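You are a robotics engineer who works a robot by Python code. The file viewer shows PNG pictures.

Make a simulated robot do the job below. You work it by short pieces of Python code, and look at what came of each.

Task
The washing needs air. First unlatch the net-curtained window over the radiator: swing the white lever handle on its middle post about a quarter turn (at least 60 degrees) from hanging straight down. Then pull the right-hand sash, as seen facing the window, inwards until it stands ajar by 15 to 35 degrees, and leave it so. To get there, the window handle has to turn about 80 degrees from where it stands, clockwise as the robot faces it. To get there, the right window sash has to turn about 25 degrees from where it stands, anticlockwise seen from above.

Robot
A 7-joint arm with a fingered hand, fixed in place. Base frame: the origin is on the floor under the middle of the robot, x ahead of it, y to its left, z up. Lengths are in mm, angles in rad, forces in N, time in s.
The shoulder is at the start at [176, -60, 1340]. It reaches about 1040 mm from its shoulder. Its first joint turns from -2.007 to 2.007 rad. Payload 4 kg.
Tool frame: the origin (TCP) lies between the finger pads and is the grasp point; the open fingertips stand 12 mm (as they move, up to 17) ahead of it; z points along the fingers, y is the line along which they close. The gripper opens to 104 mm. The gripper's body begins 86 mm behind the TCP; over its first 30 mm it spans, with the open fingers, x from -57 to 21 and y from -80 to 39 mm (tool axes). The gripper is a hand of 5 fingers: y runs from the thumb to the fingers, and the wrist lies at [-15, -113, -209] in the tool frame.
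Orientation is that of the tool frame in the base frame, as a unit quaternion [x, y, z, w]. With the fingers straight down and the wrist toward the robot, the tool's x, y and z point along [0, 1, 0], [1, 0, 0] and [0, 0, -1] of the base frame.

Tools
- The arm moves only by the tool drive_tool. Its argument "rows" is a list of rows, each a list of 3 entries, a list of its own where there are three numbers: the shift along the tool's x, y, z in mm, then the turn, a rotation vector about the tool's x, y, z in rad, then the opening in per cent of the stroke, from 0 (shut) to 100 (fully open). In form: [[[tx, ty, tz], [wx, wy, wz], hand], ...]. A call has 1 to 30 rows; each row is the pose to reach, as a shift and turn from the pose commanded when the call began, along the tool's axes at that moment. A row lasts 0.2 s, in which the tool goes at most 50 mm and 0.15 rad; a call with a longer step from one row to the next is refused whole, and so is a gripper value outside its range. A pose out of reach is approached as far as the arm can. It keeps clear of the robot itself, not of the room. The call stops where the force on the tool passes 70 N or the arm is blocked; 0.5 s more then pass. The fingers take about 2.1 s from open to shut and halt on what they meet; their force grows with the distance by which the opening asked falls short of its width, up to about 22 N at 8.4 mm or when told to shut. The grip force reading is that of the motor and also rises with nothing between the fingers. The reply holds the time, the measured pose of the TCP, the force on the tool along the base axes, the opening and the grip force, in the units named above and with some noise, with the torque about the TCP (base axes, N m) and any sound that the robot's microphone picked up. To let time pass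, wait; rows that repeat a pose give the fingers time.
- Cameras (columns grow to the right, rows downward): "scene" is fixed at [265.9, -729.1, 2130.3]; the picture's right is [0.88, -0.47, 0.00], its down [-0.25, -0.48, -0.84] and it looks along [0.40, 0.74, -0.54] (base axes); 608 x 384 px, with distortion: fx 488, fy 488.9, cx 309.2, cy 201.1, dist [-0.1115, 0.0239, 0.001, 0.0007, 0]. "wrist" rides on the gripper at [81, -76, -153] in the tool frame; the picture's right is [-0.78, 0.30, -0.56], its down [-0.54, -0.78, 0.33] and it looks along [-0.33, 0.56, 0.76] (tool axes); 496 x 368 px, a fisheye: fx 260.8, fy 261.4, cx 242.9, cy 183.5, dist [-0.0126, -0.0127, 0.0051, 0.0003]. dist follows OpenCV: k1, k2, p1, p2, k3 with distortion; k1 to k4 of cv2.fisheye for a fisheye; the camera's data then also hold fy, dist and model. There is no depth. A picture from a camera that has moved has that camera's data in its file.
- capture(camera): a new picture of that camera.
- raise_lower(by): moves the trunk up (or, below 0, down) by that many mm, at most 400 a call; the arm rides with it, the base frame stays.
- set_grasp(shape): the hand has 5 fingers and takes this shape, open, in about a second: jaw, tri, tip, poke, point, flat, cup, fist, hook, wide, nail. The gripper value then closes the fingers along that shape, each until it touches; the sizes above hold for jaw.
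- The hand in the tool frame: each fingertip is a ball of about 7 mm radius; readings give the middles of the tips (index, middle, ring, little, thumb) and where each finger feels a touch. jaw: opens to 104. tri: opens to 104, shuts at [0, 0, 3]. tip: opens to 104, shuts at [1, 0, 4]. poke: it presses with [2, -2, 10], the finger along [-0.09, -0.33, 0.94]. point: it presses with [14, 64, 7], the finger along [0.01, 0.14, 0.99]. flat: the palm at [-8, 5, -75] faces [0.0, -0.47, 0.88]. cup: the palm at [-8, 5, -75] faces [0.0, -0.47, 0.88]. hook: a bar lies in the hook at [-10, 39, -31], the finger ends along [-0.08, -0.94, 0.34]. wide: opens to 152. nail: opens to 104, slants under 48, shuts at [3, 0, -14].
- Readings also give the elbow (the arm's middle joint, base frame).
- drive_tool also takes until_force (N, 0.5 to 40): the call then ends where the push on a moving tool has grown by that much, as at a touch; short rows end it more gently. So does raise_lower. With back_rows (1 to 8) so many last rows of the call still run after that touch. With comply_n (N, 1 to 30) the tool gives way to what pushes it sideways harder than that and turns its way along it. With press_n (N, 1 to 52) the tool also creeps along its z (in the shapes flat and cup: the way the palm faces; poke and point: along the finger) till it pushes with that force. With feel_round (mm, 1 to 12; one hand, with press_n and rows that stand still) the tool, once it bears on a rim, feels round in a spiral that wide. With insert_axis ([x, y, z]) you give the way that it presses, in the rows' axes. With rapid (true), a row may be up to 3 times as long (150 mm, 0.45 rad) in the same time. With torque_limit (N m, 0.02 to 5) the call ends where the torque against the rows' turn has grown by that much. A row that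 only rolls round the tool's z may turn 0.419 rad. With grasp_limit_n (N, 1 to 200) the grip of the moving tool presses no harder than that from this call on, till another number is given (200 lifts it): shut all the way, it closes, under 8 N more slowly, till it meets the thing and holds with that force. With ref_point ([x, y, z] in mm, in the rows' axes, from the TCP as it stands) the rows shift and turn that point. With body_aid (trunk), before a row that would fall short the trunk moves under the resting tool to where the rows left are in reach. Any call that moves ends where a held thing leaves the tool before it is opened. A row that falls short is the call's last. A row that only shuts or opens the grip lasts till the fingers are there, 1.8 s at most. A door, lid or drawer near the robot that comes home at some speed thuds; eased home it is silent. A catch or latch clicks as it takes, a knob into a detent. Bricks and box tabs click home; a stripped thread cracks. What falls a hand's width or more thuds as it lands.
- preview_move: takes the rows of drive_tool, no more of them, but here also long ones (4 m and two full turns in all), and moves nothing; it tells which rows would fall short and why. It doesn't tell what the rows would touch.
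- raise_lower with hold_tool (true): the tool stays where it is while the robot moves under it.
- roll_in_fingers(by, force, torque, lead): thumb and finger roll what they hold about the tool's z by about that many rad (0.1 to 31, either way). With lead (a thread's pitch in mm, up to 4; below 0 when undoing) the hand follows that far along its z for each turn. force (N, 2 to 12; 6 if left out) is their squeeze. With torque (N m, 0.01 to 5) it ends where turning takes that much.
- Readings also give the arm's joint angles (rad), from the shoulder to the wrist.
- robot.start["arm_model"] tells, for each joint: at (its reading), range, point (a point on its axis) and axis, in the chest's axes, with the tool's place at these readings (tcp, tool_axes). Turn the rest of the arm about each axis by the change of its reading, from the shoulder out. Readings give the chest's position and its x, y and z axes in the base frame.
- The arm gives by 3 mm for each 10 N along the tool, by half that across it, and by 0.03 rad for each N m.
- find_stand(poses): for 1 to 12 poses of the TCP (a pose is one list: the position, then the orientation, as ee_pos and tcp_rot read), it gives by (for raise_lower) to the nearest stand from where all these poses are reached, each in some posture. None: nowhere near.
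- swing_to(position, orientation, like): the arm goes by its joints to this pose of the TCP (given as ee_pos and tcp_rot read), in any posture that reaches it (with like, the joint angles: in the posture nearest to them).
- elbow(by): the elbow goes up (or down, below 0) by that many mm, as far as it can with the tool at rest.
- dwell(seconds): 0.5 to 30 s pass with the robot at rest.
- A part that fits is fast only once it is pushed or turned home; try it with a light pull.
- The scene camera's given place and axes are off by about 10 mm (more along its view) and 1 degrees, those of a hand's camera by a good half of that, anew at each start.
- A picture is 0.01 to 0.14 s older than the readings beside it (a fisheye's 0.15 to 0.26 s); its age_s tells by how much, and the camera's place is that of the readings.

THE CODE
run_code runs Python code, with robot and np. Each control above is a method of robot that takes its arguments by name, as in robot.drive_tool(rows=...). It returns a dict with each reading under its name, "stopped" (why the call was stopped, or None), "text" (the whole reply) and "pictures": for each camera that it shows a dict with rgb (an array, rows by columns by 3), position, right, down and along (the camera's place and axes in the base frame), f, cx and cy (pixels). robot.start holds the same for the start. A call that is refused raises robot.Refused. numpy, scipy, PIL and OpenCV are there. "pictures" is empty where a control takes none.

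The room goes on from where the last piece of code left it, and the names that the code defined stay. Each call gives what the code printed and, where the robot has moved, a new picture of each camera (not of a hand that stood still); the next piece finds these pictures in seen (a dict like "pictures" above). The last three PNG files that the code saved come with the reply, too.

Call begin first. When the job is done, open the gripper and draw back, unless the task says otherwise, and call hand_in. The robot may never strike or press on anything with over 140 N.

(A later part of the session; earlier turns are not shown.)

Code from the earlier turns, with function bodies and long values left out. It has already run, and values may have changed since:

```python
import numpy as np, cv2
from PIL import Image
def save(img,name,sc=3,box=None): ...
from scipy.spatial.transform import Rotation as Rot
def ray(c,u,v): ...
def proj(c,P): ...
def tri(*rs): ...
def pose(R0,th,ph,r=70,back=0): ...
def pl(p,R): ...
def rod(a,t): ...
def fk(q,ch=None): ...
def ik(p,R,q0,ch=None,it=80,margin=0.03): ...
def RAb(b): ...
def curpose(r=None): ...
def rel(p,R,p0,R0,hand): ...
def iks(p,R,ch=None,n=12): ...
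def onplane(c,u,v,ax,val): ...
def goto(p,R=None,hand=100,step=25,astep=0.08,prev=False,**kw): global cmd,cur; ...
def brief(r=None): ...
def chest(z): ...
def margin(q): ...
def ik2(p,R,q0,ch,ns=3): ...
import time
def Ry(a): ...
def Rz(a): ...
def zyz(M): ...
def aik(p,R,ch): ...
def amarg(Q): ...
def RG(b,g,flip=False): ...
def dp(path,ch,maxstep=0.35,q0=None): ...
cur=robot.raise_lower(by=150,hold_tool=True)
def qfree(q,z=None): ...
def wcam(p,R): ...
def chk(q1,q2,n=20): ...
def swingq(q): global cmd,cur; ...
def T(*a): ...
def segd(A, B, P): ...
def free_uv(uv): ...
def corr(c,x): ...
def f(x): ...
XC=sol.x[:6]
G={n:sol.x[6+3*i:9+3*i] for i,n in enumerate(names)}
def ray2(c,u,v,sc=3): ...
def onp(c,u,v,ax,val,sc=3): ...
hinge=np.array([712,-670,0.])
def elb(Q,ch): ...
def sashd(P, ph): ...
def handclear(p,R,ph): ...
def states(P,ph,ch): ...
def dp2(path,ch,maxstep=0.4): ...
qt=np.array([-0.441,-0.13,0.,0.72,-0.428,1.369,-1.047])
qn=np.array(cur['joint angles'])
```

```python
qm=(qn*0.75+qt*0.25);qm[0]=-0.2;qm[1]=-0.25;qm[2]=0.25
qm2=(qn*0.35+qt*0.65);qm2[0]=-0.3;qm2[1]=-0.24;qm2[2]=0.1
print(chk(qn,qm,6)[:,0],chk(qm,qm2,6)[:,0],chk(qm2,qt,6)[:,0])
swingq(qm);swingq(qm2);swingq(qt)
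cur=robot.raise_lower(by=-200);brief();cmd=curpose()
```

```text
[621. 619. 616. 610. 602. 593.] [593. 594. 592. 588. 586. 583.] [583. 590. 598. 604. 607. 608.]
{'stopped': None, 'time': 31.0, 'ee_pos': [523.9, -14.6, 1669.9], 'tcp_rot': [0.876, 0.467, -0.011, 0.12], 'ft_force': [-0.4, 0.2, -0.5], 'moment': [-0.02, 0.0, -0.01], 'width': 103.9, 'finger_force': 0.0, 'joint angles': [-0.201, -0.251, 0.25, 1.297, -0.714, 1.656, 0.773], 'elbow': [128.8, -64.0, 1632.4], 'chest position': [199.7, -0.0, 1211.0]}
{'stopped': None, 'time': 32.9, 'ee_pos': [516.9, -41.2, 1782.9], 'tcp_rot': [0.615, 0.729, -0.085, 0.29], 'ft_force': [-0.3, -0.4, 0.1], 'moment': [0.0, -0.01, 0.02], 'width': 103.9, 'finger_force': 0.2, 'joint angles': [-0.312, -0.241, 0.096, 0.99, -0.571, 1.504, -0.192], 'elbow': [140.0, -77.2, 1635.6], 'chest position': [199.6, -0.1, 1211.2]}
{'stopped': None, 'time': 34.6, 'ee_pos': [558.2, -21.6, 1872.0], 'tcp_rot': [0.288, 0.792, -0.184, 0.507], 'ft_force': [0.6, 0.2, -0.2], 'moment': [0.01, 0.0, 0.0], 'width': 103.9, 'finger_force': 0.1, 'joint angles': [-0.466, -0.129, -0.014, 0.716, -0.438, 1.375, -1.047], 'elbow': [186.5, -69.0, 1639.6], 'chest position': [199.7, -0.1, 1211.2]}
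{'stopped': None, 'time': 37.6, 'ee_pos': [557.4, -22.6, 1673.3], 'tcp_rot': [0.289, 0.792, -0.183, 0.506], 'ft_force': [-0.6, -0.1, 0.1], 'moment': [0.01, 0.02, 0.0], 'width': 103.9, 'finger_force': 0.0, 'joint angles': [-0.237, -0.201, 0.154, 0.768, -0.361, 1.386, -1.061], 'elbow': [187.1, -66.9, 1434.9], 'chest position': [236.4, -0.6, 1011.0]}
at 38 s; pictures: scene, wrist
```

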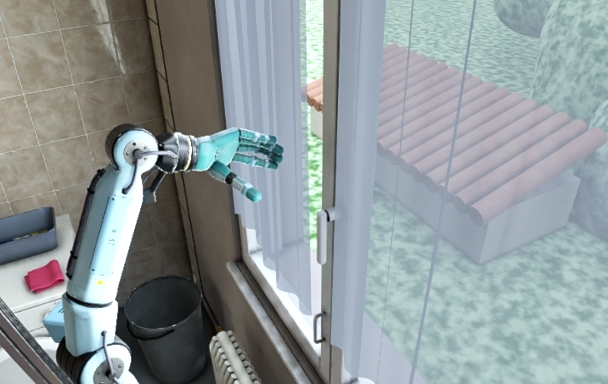

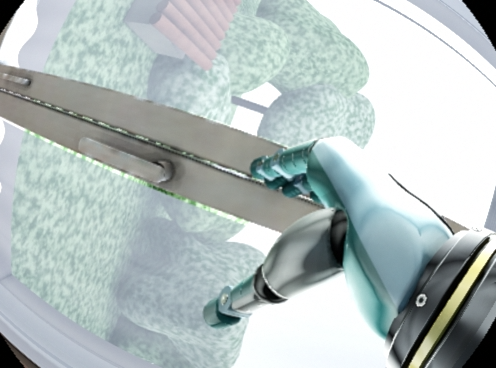

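```python
V4=seen['wrist']
def chest(z): return (np.array([236.4+(1011-z)*0.184,0.0,z]),np.eye(3))
t0=time.time();out=[]
for g in range(-30,61,10):
  for b in range(10,61,5):
    R0=RG(b,g)
    hc=handclear(*pose(R0,85,0,r=72),0)
    if hc<0:continue
    for z in range(700,911,10):
        ch=chest(z)
        st=states(pose(R0,85,23,r=72),23,ch)
        if st is None or st[1].max()<0.04:continue
        sc,qs=dp2([(pose(R0,85,ph,r=72),ph) for ph in np.linspace(23,0,13)],ch)
        if sc>0: out.append((sc,b,g,z,hc,qs))
out.sort(key=lambda o:-o[0])
for o in out[:40]:print('%.2f'%o[0],o[1:4],round(o[4]),o[5][-1].round(2),o[5][0].round(2))
```

```text
0.22 (25, 50, 740) 5 [ 0.28  0.14  0.    0.33  1.18  1.07 -0.18] [ 0.51 -0.05 -0.76  0.58  2.41  1.73 -0.06]
0.21 (35, 50, 770) 4 [ 0.27  0.11  0.    0.4   1.08  1.16 -0.05] [ 0.1  -0.1  -0.97  0.6   2.12  1.8  -0.02]
0.20 (20, 50, 730) 6 [ 0.28  0.11  0.    0.41  1.27  1.01 -0.31] [ 1.02 -0.06 -0.3   0.63  2.51  1.7  -0.12]
0.20 (15, 50, 720) 7 [ 0.28  0.1   0.    0.44  1.35  0.97 -0.43] [ 1.06 -0.07 -0.23  0.67  2.53  1.66 -0.19]
0.19 (25, 40, 740) 10 [ 0.2   0.12  0.    0.3   0.91  1.05 -0.13] [ 0.75 -0.02 -0.76  0.5   2.51  1.73 -0.06]
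0.19 (15, 40, 710) 10 [ 0.21  0.12  0.    0.3   1.04  0.93 -0.29] [ 0.64 -0.04 -0.78  0.53  2.5   1.6  -0.18]
0.19 (10, 50, 710) 8 [ 0.28  0.11  0.    0.46  1.44  0.93 -0.55] [ 1.34 -0.08  0.    0.69  2.62  1.63 -0.24]
0.19 (30, 50, 760) 5 [ 0.27  0.08  0.    0.48  1.16  1.09 -0.18] [ 0.57 -0.08 -0.64  0.65  2.29  1.79 -0.06]
0.18 (40, 40, 790) 9 [0.17 0.13 0.   0.29 0.77 1.24 0.06] [-0.06 -0.13 -1.07  0.53  1.88  1.82 -0.05]
0.18 (25, 50, 750) 5 [ 0.28  0.06  0.    0.53  1.24  1.03 -0.29] [ 1.13 -0.08 -0.2   0.69  2.46  1.79 -0.09]
0.17 (10, 40, 700) 10 [ 0.21  0.08  0.    0.41  1.16  0.85 -0.45] [ 0.95 -0.07 -0.44  0.6   2.52  1.56 -0.26]
0.17 (30, 40, 760) 10 [ 0.19  0.07  0.    0.41  0.88  1.07 -0.11] [ 0.43 -0.08 -0.88  0.56  2.25  1.78 -0.09]
0.17 (20, 40, 730) 10 [ 0.2   0.06  0.    0.45  1.01  0.94 -0.28] [ 0.94 -0.06 -0.5   0.59  2.46  1.69 -0.15]
0.17 (35, 50, 780) 4 [ 0.27  0.04  0.    0.56  1.12  1.11 -0.14] [ 0.39 -0.13 -0.68  0.71  2.1   1.82 -0.08]
0.17 (20, 50, 740) 6 [ 0.28  0.05  0.    0.56  1.32  0.99 -0.41] [ 1.14 -0.1  -0.17  0.73  2.49  1.74 -0.15]
0.16 (40, 50, 790) 2 [ 0.26  0.07  0.    0.49  1.05  1.18 -0.03] [ 0.07 -0.15 -0.86  0.67  1.92  1.82 -0.03]
0.16 (15, 50, 730) 7 [ 0.28  0.04  0.    0.59  1.41  0.95 -0.53] [ 1.14 -0.11 -0.15  0.76  2.52  1.7  -0.22]
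0.16 (45, 50, 800) 0 [0.25 0.12 0.   0.39 0.99 1.26 0.08] [-0.12 -0.15 -0.98  0.62  1.82  1.84  0.03]
0.16 (35, 40, 780) 10 [ 0.18  0.04  0.    0.47  0.84  1.1  -0.07] [ 0.34 -0.12 -0.82  0.61  2.06  1.81 -0.11]
0.16 (10, 50, 720) 8 [ 0.28  0.05  0.    0.59  1.5   0.92 -0.65] [ 1.12 -0.12 -0.14  0.78  2.55  1.66 -0.29]
0.15 (30, 50, 770) 5 [ 0.27  0.02  0.    0.61  1.2   1.06 -0.26] [ 0.77 -0.12 -0.43  0.75  2.27  1.83 -0.11]
0.15 (30, 30, 760) 10 [ 0.05  0.08  0.    0.32  0.55  1.08 -0.03] [ 0.79 -0.04 -0.84  0.47  2.45  1.8  -0.08]
0.15 (15, 40, 720) 10 [ 0.2   0.03  0.    0.52  1.12  0.87 -0.42] [ 0.87 -0.1  -0.47  0.65  2.42  1.63 -0.24]
0.15 (25, 40, 750) 10 [ 0.19  0.02  0.    0.52  0.97  0.97 -0.24] [ 0.85 -0.09 -0.52  0.63  2.35  1.76 -0.15]
0.15 (45, 40, 810) 7 [0.16 0.1  0.   0.38 0.74 1.26 0.08] [ 0.01 -0.16 -0.91  0.58  1.75  1.86 -0.05]
0.14 (40, 40, 800) 9 [ 0.17  0.03  0.    0.52  0.8   1.15 -0.03] [ 0.33 -0.15 -0.75  0.65  1.92  1.86 -0.11]
0.14 (40, 50, 800) 2 [ 0.26  0.02  0.    0.62  1.08  1.14 -0.1 ] [ 0.34 -0.16 -0.65  0.76  1.97  1.86 -0.08]
0.14 (25, 50, 760) 5 [ 0.27  0.01  0.    0.65  1.28  1.01 -0.37] [ 0.98 -0.13 -0.27  0.79  2.38  1.8  -0.15]
0.14 (35, 30, 780) 10 [0.04 0.07 0.   0.36 0.51 1.13 0.01] [ 0.42 -0.1  -0.93  0.51  2.11  1.82 -0.13]
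0.14 (15, 30, 710) 10 [ 0.08  0.04  0.    0.4   0.73  0.84 -0.26] [ 0.87 -0.06 -0.69  0.52  2.48  1.59 -0.21]
0.13 (35, 50, 790) 4 [ 0.27 -0.    0.    0.67  1.15  1.08 -0.21] [ 0.52 -0.16 -0.54  0.8   2.08  1.84 -0.12]
0.13 (20, 50, 750) 6 [ 0.28  0.    0.    0.67  1.36  0.97 -0.49] [ 0.99 -0.14 -0.25  0.82  2.41  1.76 -0.21]
0.13 (10, 40, 710) 10 [ 0.2   0.01  0.    0.57  1.23  0.82 -0.57] [ 1.12 -0.12 -0.27  0.71  2.51  1.61 -0.3 ]
0.13 (30, 40, 770) 10 [ 0.19  0.    0.    0.57  0.92  1.01 -0.19] [ 0.76 -0.12 -0.54  0.68  2.23  1.81 -0.15]
0.13 (40, 30, 800) 10 [0.03 0.06 0.   0.38 0.48 1.19 0.05] [ 0.27 -0.15 -0.85  0.55  1.84  1.84 -0.15]
0.13 (15, 50, 740) 7 [ 0.28  0.    0.    0.69  1.45  0.94 -0.6 ] [ 0.98 -0.15 -0.23  0.84  2.44  1.72 -0.28]
0.13 (45, 50, 810) 0 [0.25 0.05 0.   0.56 1.01 1.21 0.  ] [ 0.07 -0.18 -0.78  0.72  1.79  1.85 -0.03]
0.13 (20, 40, 740) 10 [ 0.2  -0.01  0.    0.59  1.07  0.9  -0.37] [ 0.95 -0.12 -0.4   0.7   2.38  1.72 -0.21]
0.13 (10, 50, 730) 8 [ 0.27  0.01  0.    0.7   1.54  0.92 -0.72] [ 0.97 -0.16 -0.22  0.86  2.47  1.67 -0.35]
0.12 (45, 30, 820) 11 [0.02 0.06 0.   0.4  0.45 1.25 0.08] [ 0.25 -0.18 -0.76  0.59  1.69  1.87 -0.15]
at 38 s; pictures: none, as the robot has not moved
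```

```python
print('check',proj(corr(V4,XC),[G['top'],G['tip'],G['base']]))
im=Image.fromarray(V4['rgb']).crop((50,110,220,220)).resize((1360,880),Image.LANCZOS);im.save('a.png')
R0=RG(30,35)
for z in (830,850,870,890):
    turn=[(pose(R0,0,0,r=72,back=bk),0) for bk in (60,30)]+[(pose(R0,th,0,r=72),0) for th in range(0,86,12)]
    a=dp2(turn,chest(z));print(z,a[0]);
    if a[1] is not None:print(a[1][[0,2,5,-1]])
cur=robot.raise_lower(by=-150);brief();cmd=curpose()
```

```text
check [[158.777 173.136]
 [ 86.307 144.427]
 [164.424 169.547]]
830 -9
850 0.0848963562594289
[[-0.132 -0.156  0.     0.752  0.078  1.453 -1.222]
 [-0.094 -0.014  0.     0.606  0.112  1.458 -1.243]
 [ 0.059 -0.103  0.     0.813  0.534  1.21  -0.887]
 [ 0.118 -0.229  0.     1.126  0.975  0.768 -0.51 ]]
870 0.053890516419244416
[[-0.129 -0.217  0.     0.905  0.082  1.362 -1.231]
 [-0.093 -0.089  0.     0.791  0.115  1.349 -1.256]
 [ 0.058 -0.155  0.     0.949  0.551  1.137 -0.934]
 [ 0.116 -0.26   0.     1.222  1.032  0.731 -0.589]]
890 0.027506840979380696
[[-0.126 -0.265  0.     1.03   0.087  1.285 -1.24 ]
 [-0.091 -0.142  0.     0.931  0.119  1.263 -1.268]
 [ 0.057 -0.196  0.     1.064  0.57   1.074 -0.977]
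 [ 0.114 -0.286  0.     1.31   1.092  0.7   -0.67 ]]
{'stopped': None, 'time': 40.0, 'ee_pos': [558.7, -21.7, 1523.6], 'tcp_rot': [0.288, 0.791, -0.183, 0.507], 'ft_force': [0.5, 0.0, -0.5], 'moment': [-0.03, 0.0, 0.0], 'width': 103.9, 'finger_force': 0.0, 'joint angles': [-0.168, -0.25, 0.195, 0.798, -0.326, 1.401, -1.068], 'elbow': [196.6, -63.3, 1281.4], 'chest position': [264.1, 0.0, 862.2]}
at 40 s; pictures: scene, wrist, a.png
```

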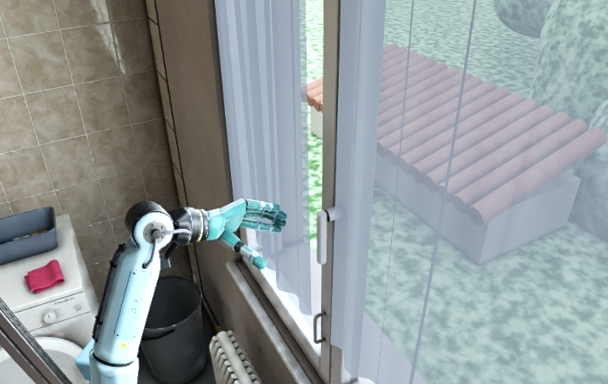

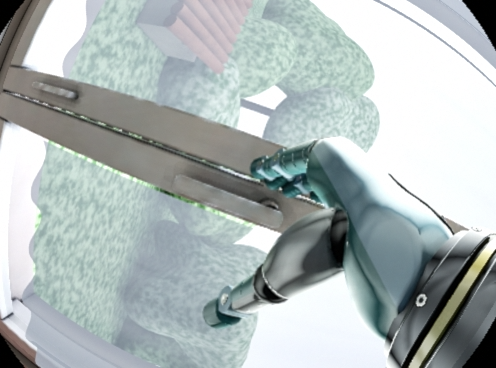

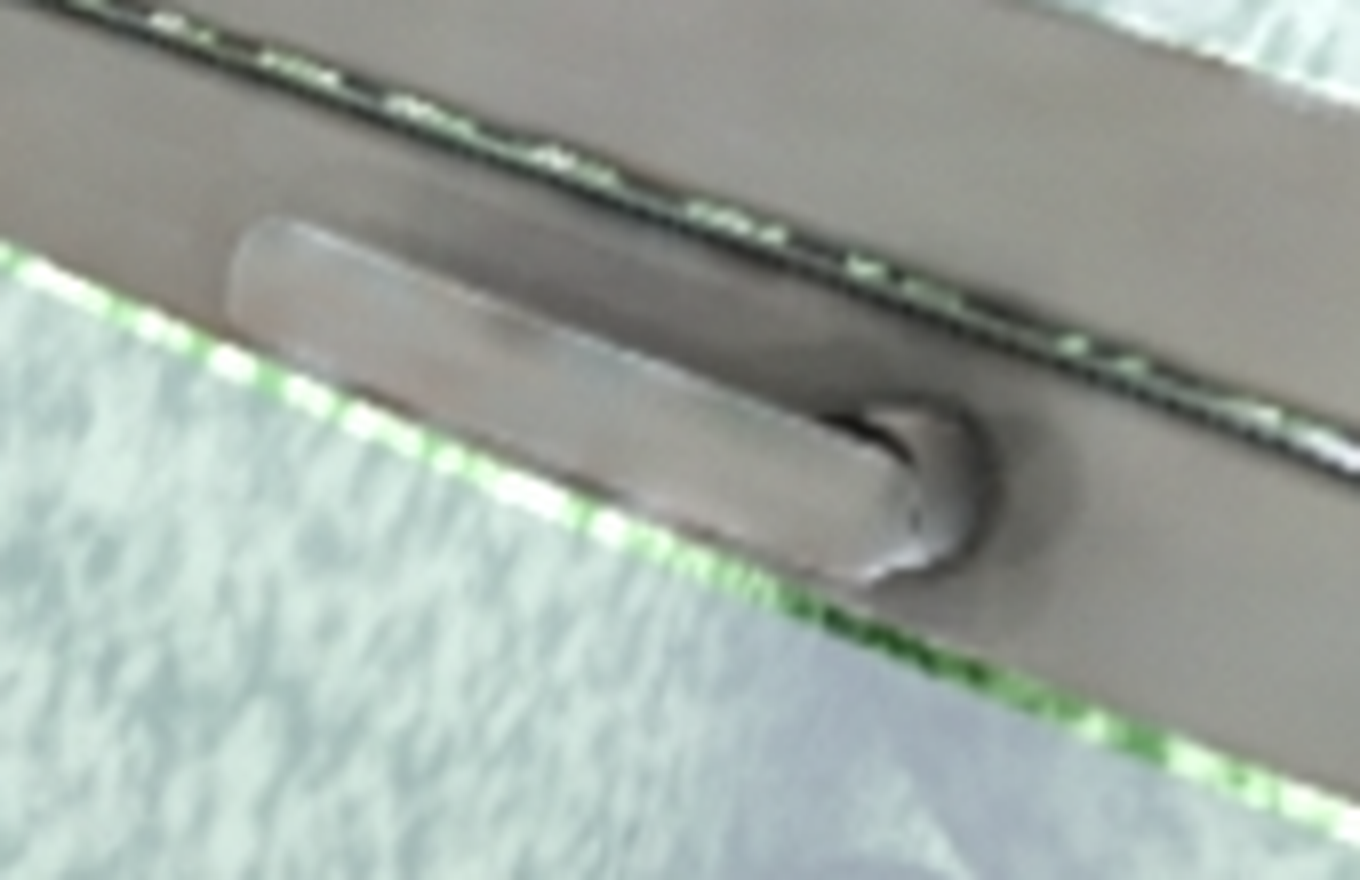

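```python
pg,Rg=pose(R0,0,0,r=72)
dz=RAb(30)[:,2];print(pg,dz)
def rows_for(poses,hand):
    p0,R0_=cmd
    return [rel(p,R,p0,R0_,hand) for p,R in poses]
seq=[(pg-45*dz,Rg),(pg,Rg)]+[pose(R0,th,0,r=72) for th in range(10,91,10)]
print(robot.preview_move(rows=rows_for(seq,45))['text'])
goto(pg-45*dz,Rg,hand=45,step=15,astep=0.04);print(cur['text'])
```

```text
[ 673.  -23. 1477.] [ 0.866 -0.5    0.   ]
every row is in reach
fingertips at the last pose, as now bent (base frame): [[700.0, 55.0, 1599.0], [710.0, 41.0, 1595.0], [716.0, 25.0, 1591.0], [709.0, 2.0, 1593.0], [645.0, 50.0, 1496.0]]
time: 41.9
ee_pos: [632.1, 0.2, 1476.8]
tcp_rot: [0.231, 0.856, -0.118, 0.446]
ft_force: [0.2, 0.0, -0.9]
moment: [-0.03, -0.02, 0.01]
width: 47.0
finger_force: 0.0
shape: jaw
fingertips: [[7.0, 29.3, 3.7], [-10.4, 29.9, 4.3], [-26.6, 30.5, -0.4], [-42.8, 33.0, -11.8], [0.5, -32.9, 3.2]]
joint angles: [-0.258, -0.148, -0.009, 0.81, -0.028, 1.382, -1.152]
elbow: [240.9, -67.1, 1287.7]
joints allow a turn about the tool's z of: [0.524, -0.349]
trunk travel left (down, up): [-397.0, 513.0]
chest position: [264.1, -0.1, 862.3]
chest axes: [[1.0, 0.0, -0.0008], [0.0, 1.0, 0.0002], [0.0008, -0.0002, 1.0]]
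at 42 s; pictures: scene, wrist
```

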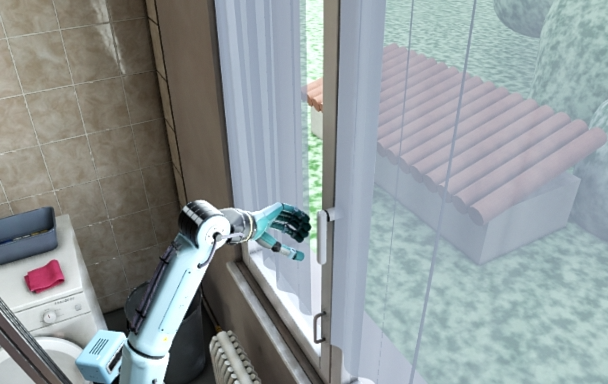

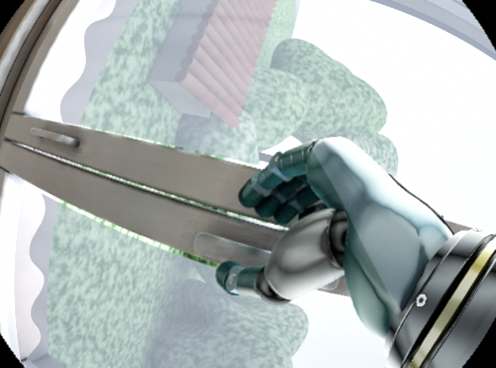

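```python
def overlay(c,pts,name,sc=4,box=None,cor=True):
    im=np.array(Image.fromarray(c['rgb']).resize((c['rgb'].shape[1]*sc,c['rgb'].shape[0]*sc),Image.LANCZOS))
    for u,v in proj(corr(c,XC) if cor else c,pts): cv2.circle(im,(int((u+.5)*sc),int((v+.5)*sc)),5,(255,0,0),1)
    im=Image.fromarray(im)
    if box:im=im.crop([b*sc for b in box])
    im.save(name)
overlay(seen['wrist'],[G['top'],G['tip'],G['base']],'a.png',6,(150,150,380,330))
goto(pg,Rg,hand=45,step=5,until_force=5);print(cur['text'])
c=robot.capture(camera='wrist')['pictures']['wrist']
overlay(c,[G['top'],G['tip'],G['base']],'b.png',6,(150,130,380,330))
```

```text
time: 44.2
ee_pos: [671.4, -23.8, 1474.2]
tcp_rot: [0.231, 0.856, -0.118, 0.446]
ft_force: [0.1, -0.7, 0.7]
moment: [0.0, 0.04, 0.02]
width: 47.2
finger_force: 0.0
shape: jaw
fingertips: [[7.0, 29.3, 3.7], [-10.7, 30.7, 4.1], [-26.6, 30.5, -0.4], [-42.8, 33.0, -11.8], [0.5, -32.9, 3.2]]
joint angles: [-0.234, -0.073, -0.108, 0.744, 0.082, 1.375, -1.236]
elbow: [273.0, -64.9, 1288.0]
joints allow a turn about the tool's z of: [2.618, -0.175]
trunk travel left (down, up): [-397.0, 513.0]
chest position: [264.2, -0.1, 862.2]
chest axes: [[1.0, 0.0, -0.0009], [0.0, 1.0, 0.0002], [0.0009, -0.0002, 1.0]]
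at 44 s; pictures: scene, wrist, a.png, b.png
```

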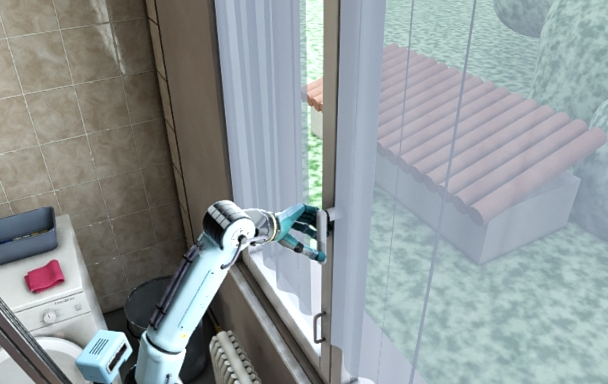

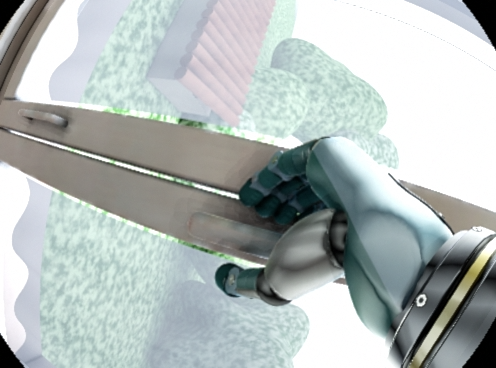

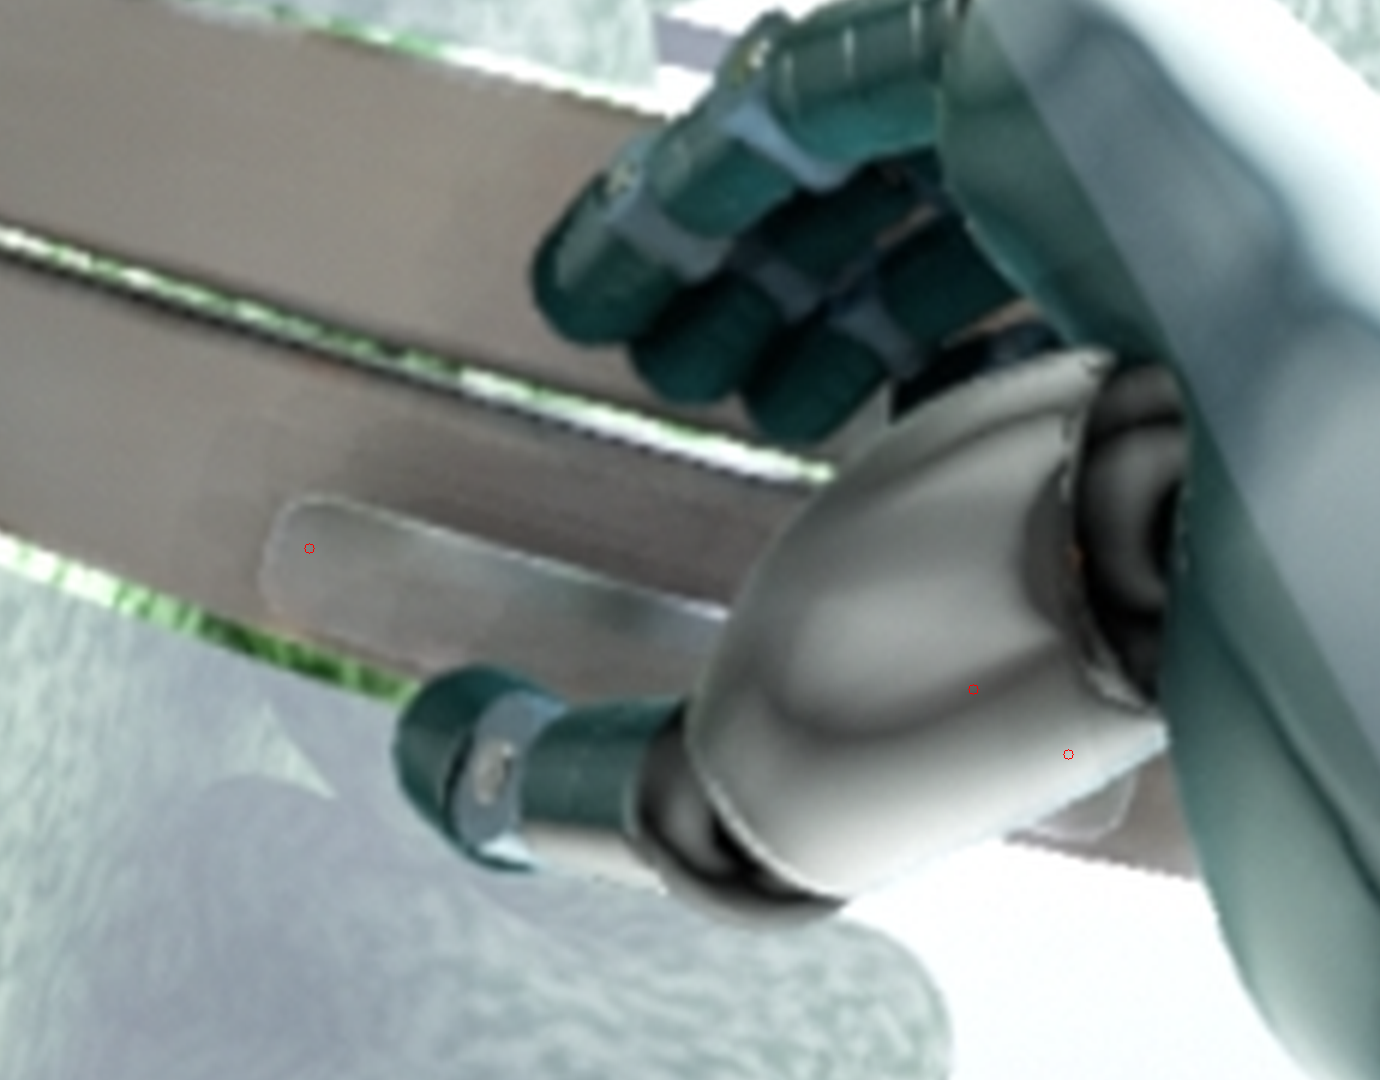

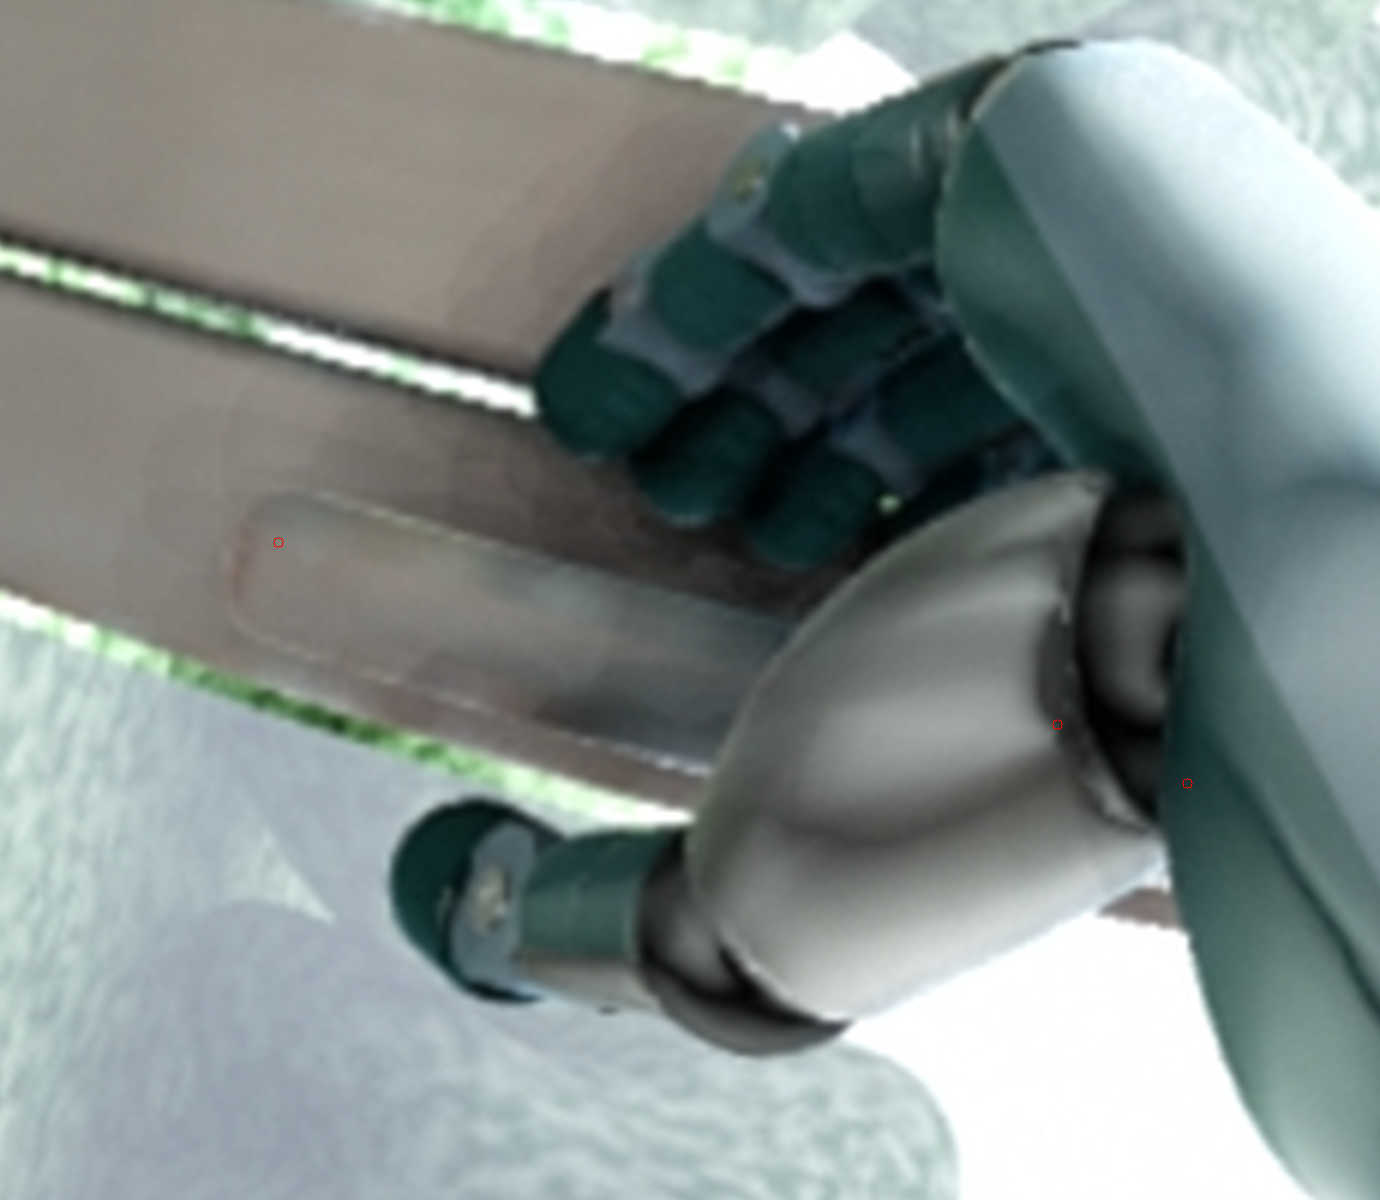

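```python
piv=np.array([674,-25,1549.])
pg,Rg=pose(R0,0,0,r=72)
cmd=curpose()
goto(pg+2*dz,Rg,hand=45,step=3,until_force=5);brief()
cur=robot.drive_tool(rows=[[[0,0,0],[0,0,0],0]]*4);print(cur['text'])
c=robot.capture(camera='wrist')['pictures']['wrist']
overlay(c,[G['top'],G['tip'],G['base']],'b.png',6,(150,130,380,330))
```

```text
{'stopped': None, 'time': 45.1, 'ee_pos': [677.9, -25.2, 1477.7], 'tcp_rot': [0.231, 0.856, -0.118, 0.446], 'ft_force': [-0.3, 0.3, 0.1], 'moment': [0.0, -0.04, -0.04], 'width': 47.2, 'finger_force': 0.1, 'joint angles': [-0.229, -0.054, -0.12, 0.71, 0.098, 1.389, -1.243], 'elbow': [284.2, -61.0, 1287.6], 'chest position': [264.2, -0.1, 862.2]}
time: 47.5
ee_pos: [677.9, -27.1, 1477.7]
tcp_rot: [0.231, 0.856, -0.117, 0.447]
ft_force: [2.3, -4.6, 0.2]
mean force: [0.09, -0.92, -0.01]
moment: [0.07, -0.05, 0.05]
width: 12.4
finger_force: 22.1
shape: jaw
fingertips: [[6.5, 17.3, 3.5], [-11.1, 4.2, 2.6], [-26.6, 7.6, 0.7], [-42.7, 9.7, -12.5], [-0.2, -13.9, 2.3]]
touch: [[6.8, 13.1, 1.3], [-9.5, 0.4, -1.5], -, -, [2.2, -10.8, -5.6]]
joint angles: [-0.225, -0.054, -0.124, 0.712, 0.103, 1.388, -1.246]
elbow: [284.2, -61.0, 1287.6]
joints allow a turn about the tool's z of: [2.618, -0.175]
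trunk travel left (down, up): [-397.0, 513.0]
chest position: [264.2, -0.4, 862.2]
chest axes: [[1.0, -0.0001, -0.0009], [0.0001, 1.0, 0.0006], [0.0009, -0.0006, 1.0]]
at 48 s; pictures: scene, wrist, b.png
```

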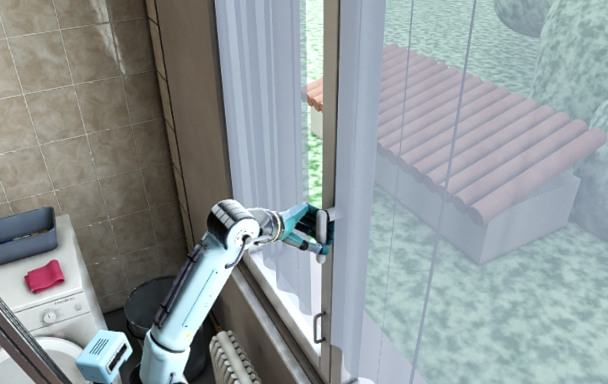

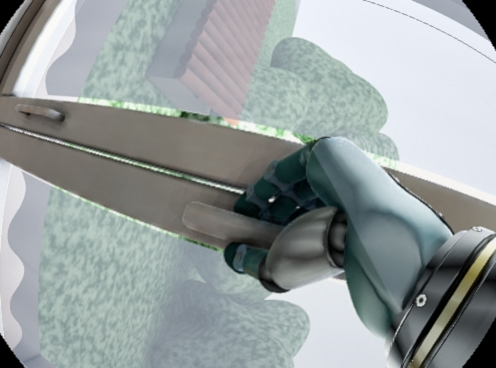

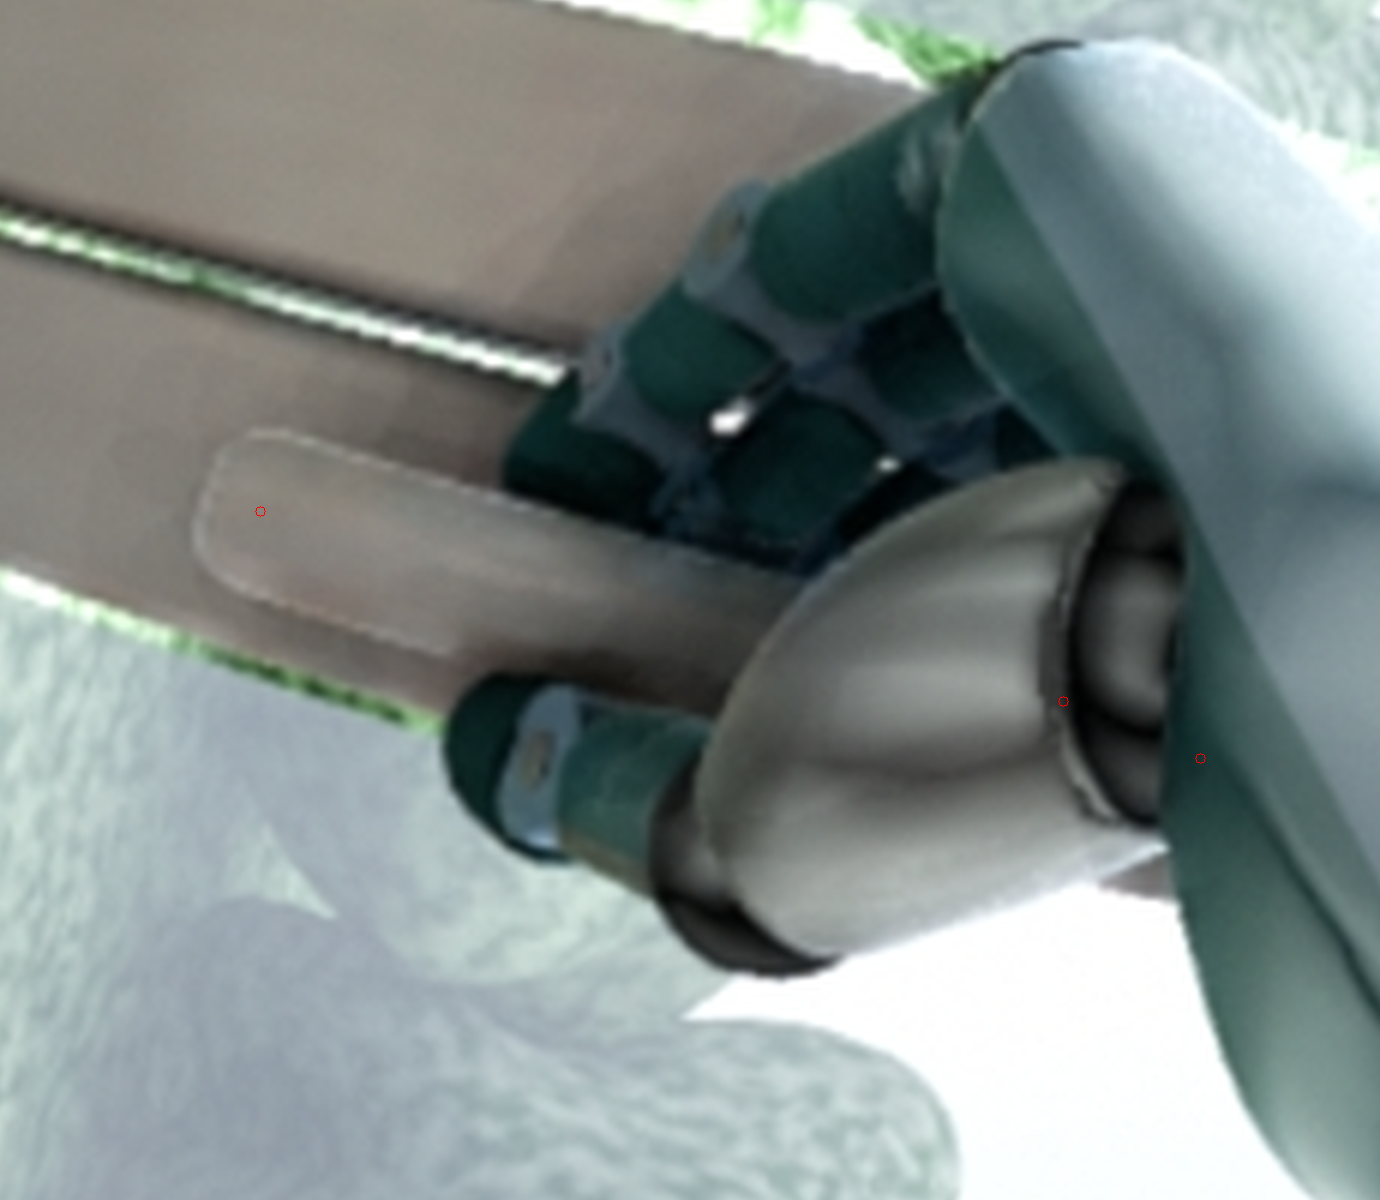

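```python
piv=np.array([675,-24,1549.])
def arc(axis,point,deg,n,hand=0,**kw):
    global cur,cmd
    p0,R0_=curpose()
    rows=[]
    for i in range(1,n+1):
        M=rod(np.array(axis,float),np.radians(deg)*i/n)
        rows.append(rel(point+M@(p0-point),M@R0_,p0,R0_,hand))
    if kw.pop('prev',False): return robot.preview_move(rows=rows)['text']
    cur=robot.drive_tool(rows=rows,**kw);cmd=curpose();return cur
Rgrasp=curpose()[1];pgrasp=curpose()[0]
def turned(): return np.degrees(Rot.from_matrix(curpose()[1]@Rgrasp.T).as_rotvec())
arc([1,0,0],piv,25,10,until_force=25);print(cur['text']);print(turned())
```

```text
time: 50.2
ee_pos: [680.0, 3.2, 1482.1]
tcp_rot: [0.322, 0.862, 0.067, 0.386]
ft_force: [3.6, -3.6, -1.4]
moment: [0.0, -0.01, -0.09]
width: 6.9
finger_force: 22.4
shape: jaw
fingertips: [[5.3, 14.3, 3.1], [-11.4, -0.1, 2.3], [-27.1, 4.2, 0.8], [-42.8, 5.6, -13.1], [0.1, -7.4, 0.7]]
touch: [[7.5, 15.5, -5.7], [-9.1, 15.5, -16.7], -, [-53.8, 14.7, -36.0], [1.1, -7.0, -9.0]]
joint angles: [-0.209, -0.105, -0.175, 0.827, 0.353, 1.234, -0.988]
elbow: [259.1, -69.2, 1291.4]
joints allow a turn about the tool's z of: [1.92, -0.349]
trunk travel left (down, up): [-397.0, 513.0]
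chest position: [264.4, -0.3, 862.2]
chest axes: [[1.0, 0.0, -0.0011], [0.0, 1.0, 0.0005], [0.0011, -0.0005, 1.0]]
[24.596  0.202 -0.162]
at 50 s; pictures: scene, wrist
```

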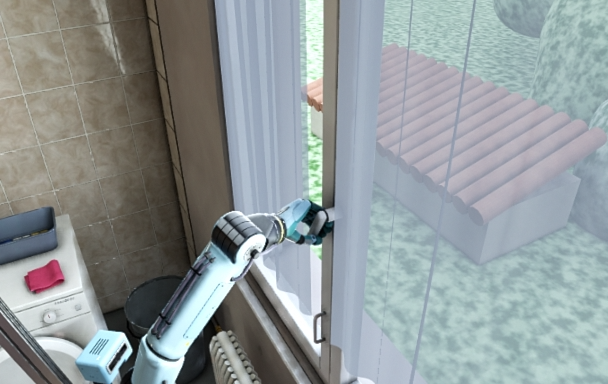

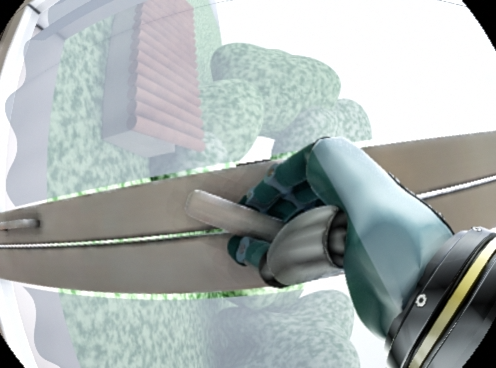

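```python
print(arc([1,0,0],piv,62,20,prev=True))
arc([1,0,0],piv,35,14,until_force=20);print(cur['text']);print(turned())
```

```text
every row is in reach
fingertips at the last pose, as now bent (base frame): [[683.0, 56.0, 1555.0], [684.0, 41.0, 1540.0], [693.0, 28.0, 1540.0], [692.0, 7.0, 1544.0], [673.0, 50.0, 1536.0]]
time: 53.6
ee_pos: [678.0, 37.6, 1511.4]
tcp_rot: [0.426, 0.802, 0.32, 0.271]
ft_force: [1.0, -2.2, -0.6]
moment: [-0.19, 0.07, -0.15]
width: 6.6
finger_force: 22.0
shape: jaw
fingertips: [[5.4, 12.7, 3.5], [-11.4, -0.1, 2.3], [-27.1, 4.2, 0.8], [-43.5, 6.1, -12.6], [0.1, -7.4, 0.7]]
touch: [[8.8, 14.8, -5.7], [-9.0, 14.8, -16.3], -, [-53.1, 14.1, -37.1], [0.9, -12.3, -17.9]]
joint angles: [-0.215, -0.192, -0.202, 1.035, 0.628, 0.927, -0.656]
elbow: [223.1, -77.4, 1286.6]
joints allow a turn about the tool's z of: [1.396, -0.698]
trunk travel left (down, up): [-397.0, 513.0]
chest position: [264.3, -0.3, 862.2]
chest axes: [[1.0, 0.0, -0.0009], [0.0, 1.0, 0.0005], [0.0009, -0.0005, 1.0]]
[59.412  0.33  -0.557]
at 54 s; pictures: scene, wrist
```

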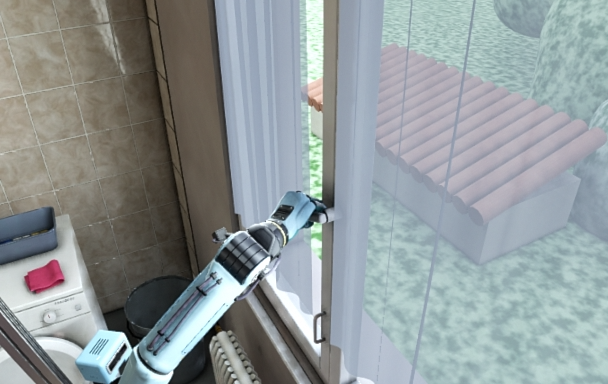

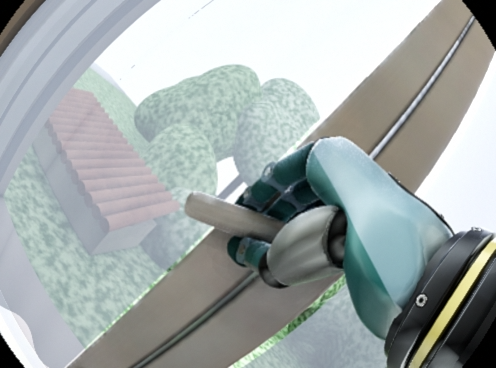

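```python
def lever_angle(c,u,v,sc=1):
    P=onp(c,u,v,0,674,sc);d=P-piv;return P,np.degrees(np.arctan2(d[1],-d[2])),np.hypot(d[1],d[2])
print(lever_angle(seen['wrist'],197,205))
arc([1,0,0],piv,21,10,until_force=12);print(cur['text']);print(turned())
c=robot.capture(camera='wrist')['pictures']['wrist'];save(c['rgb'],'b.png',3)
```

```text
(array([ 674.   ,   79.163, 1499.271]), np.float64(64.26399566143314), np.float64(114.52308227578632))
time: 56.1
ee_pos: [677.8, 47.7, 1535.9]
tcp_rot: [0.467, 0.731, 0.459, 0.192]
ft_force: [1.9, -1.0, -1.8]
moment: [-0.21, 0.07, -0.1]
width: 6.9
finger_force: 22.0
shape: jaw
fingertips: [[5.0, 13.1, 3.5], [-9.4, 0.8, 3.2], [-27.1, 4.2, 0.8], [-42.9, 5.3, -13.9], [-1.3, -8.6, 1.4]]
touch: [[8.0, 15.7, -7.0], [-8.1, 14.3, -16.6], -, [-52.9, 14.0, -37.4], [-0.7, -12.1, -18.0]]
joint angles: [-0.223, -0.243, -0.197, 1.159, 0.78, 0.71, -0.489]
elbow: [203.1, -83.2, 1282.5]
joints allow a turn about the tool's z of: [1.222, -1.047]
trunk travel left (down, up): [-397.0, 513.0]
chest position: [264.2, -0.1, 862.2]
chest axes: [[1.0, 0.0, -0.0009], [0.0, 1.0, 0.0003], [0.0009, -0.0003, 1.0]]
[80.026  0.216 -0.405]
at 56 s; pictures: scene, wrist, b.png
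```

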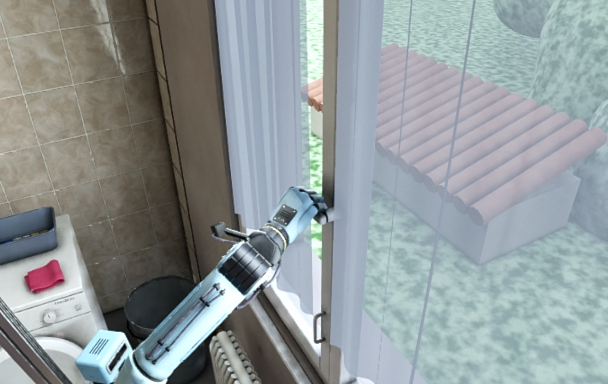

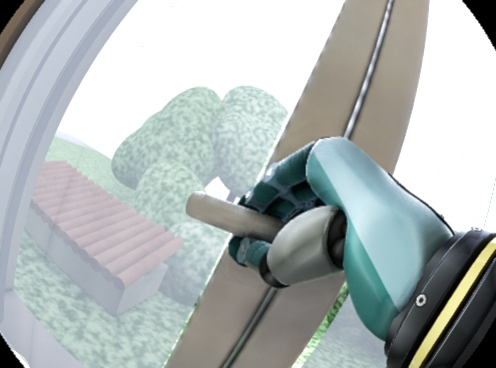

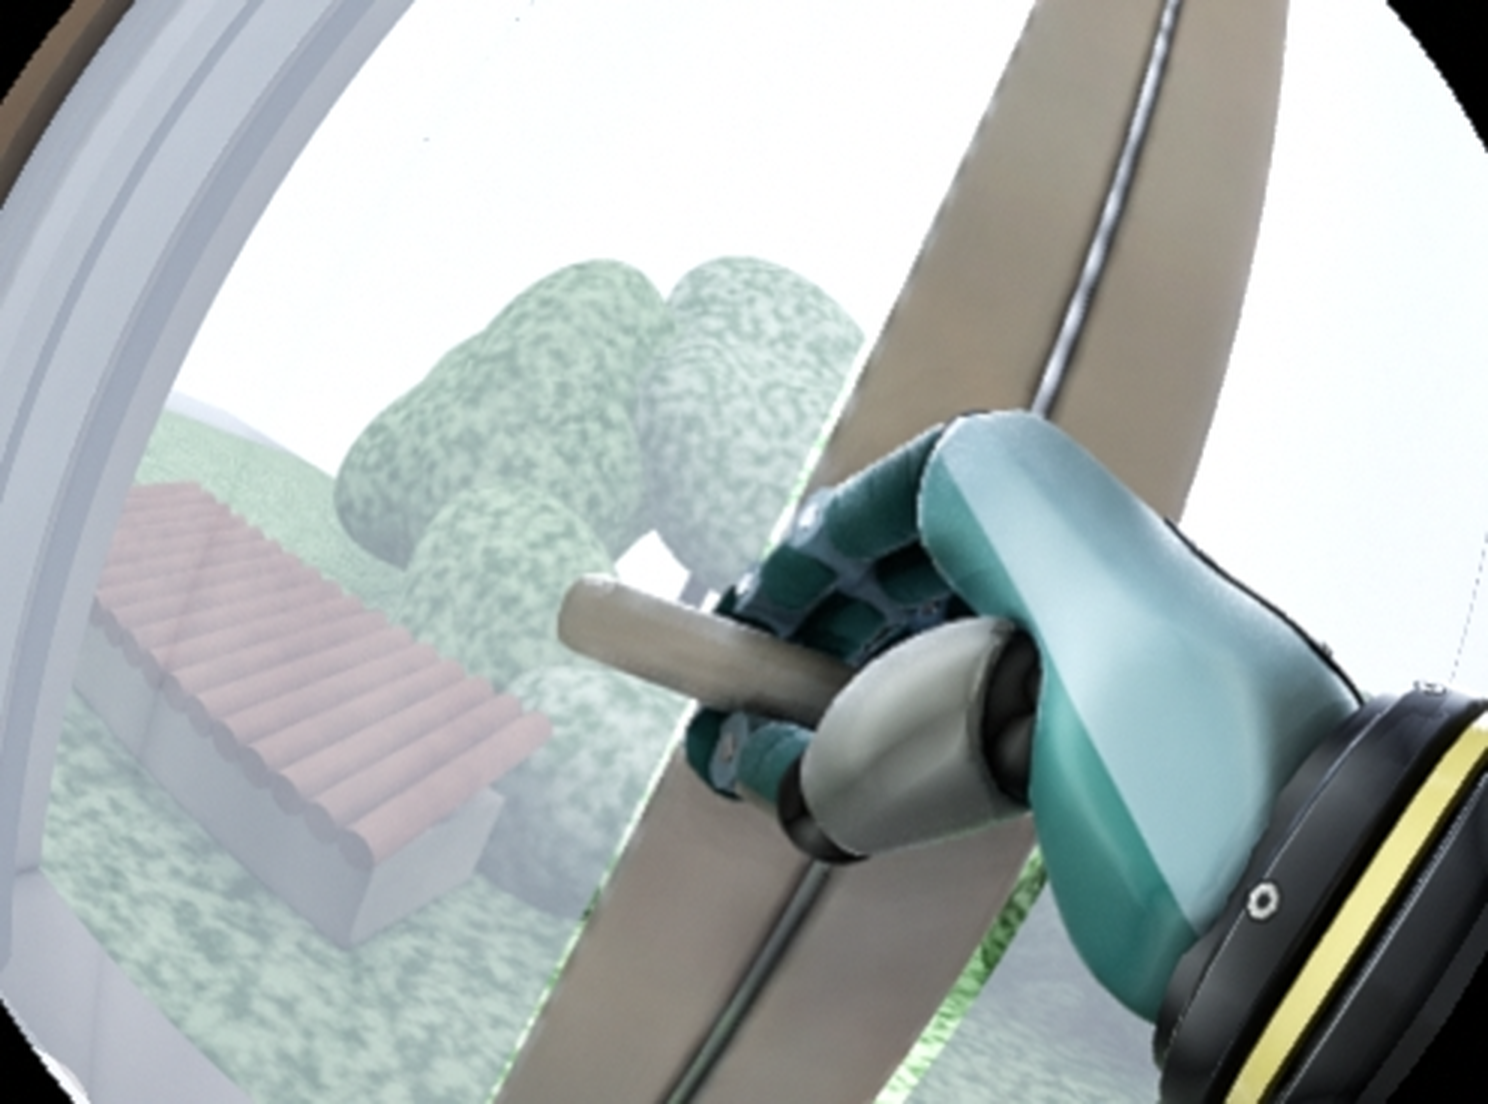

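```python
print(lever_angle(c,592,617,3))
pT,RT=curpose()
def pullpose(ph):
    M=Rz(np.radians(ph));return hinge+M@(pT-hinge),M@RT
for z in range(730,801,10):
    line=''
    for ph in range(0,28,3):
        st=states(pullpose(ph),ph,chest(z))
        line+='   --    ' if st is None else ' %4.2f/%3.1f'%(st[1].max(),st[0][0,3])
    print(z,line)
for k in range(2):
    cur=robot.raise_lower(by=-35,hold_tool=True);brief()
```

```text
(array([ 674.   ,   89.177, 1538.172]), np.float64(84.53473858483765), np.float64(113.69339907114956))
730    --       --       --       --       --       --       --       --       --       --    
740    --       --       --       --       --       --       --       --       --       --    
750    --       --       --     0.29/0.3 0.34/0.4 0.34/0.4 0.28/0.3   --       --       --    
760    --     0.34/0.4 0.39/0.5 0.23/0.5 0.20/0.6 0.20/0.6 0.23/0.5 0.25/0.5 0.23/0.4   --    
770  0.41/0.4 0.43/0.6 0.21/0.6 0.17/0.7 0.15/0.7 0.15/0.7 0.17/0.7 0.20/0.6 0.19/0.6 0.17/0.5
780  0.51/0.6 0.23/0.7 0.17/0.7 0.13/0.8 0.11/0.8 0.11/0.8 0.13/0.8 0.16/0.7 0.16/0.7 0.15/0.6
790  0.38/0.7 0.19/0.8 0.14/0.8 0.10/0.8 0.08/0.9 0.07/0.9 0.09/0.8 0.12/0.8 0.13/0.8 0.12/0.7
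800  0.27/0.8 0.16/0.8 0.11/0.9 0.07/0.9 0.05/0.9 0.04/0.9 0.06/0.9 0.09/0.9 0.10/0.9 0.09/0.8
{'stopped': None, 'time': 57.2, 'ee_pos': [677.9, 47.4, 1536.2], 'tcp_rot': [0.467, 0.731, 0.461, 0.19], 'ft_force': [2.4, -3.2, -0.7], 'moment': [-0.18, 0.11, -0.17], 'width': 6.9, 'finger_force': 22.3, 'joint angles': [-0.185, -0.176, -0.194, 0.976, 0.744, 0.81, -0.386], 'elbow': [236.1, -74.1, 1250.9], 'chest position': [270.0, -0.5, 827.4]}
{'stopped': None, 'time': 58.7, 'ee_pos': [677.6, 47.4, 1535.0], 'tcp_rot': [0.466, 0.731, 0.462, 0.188], 'ft_force': [2.0, -1.1, -0.5], 'moment': [-0.17, 0.01, -0.1], 'width': 7.0, 'finger_force': 16.6, 'joint angles': [-0.168, -0.077, -0.23, 0.724, 0.73, 0.941, -0.278], 'elbow': [284.3, -67.5, 1219.4], 'chest position': [276.0, -1.5, 792.2]}
at 59 s; pictures: scene, wrist
```

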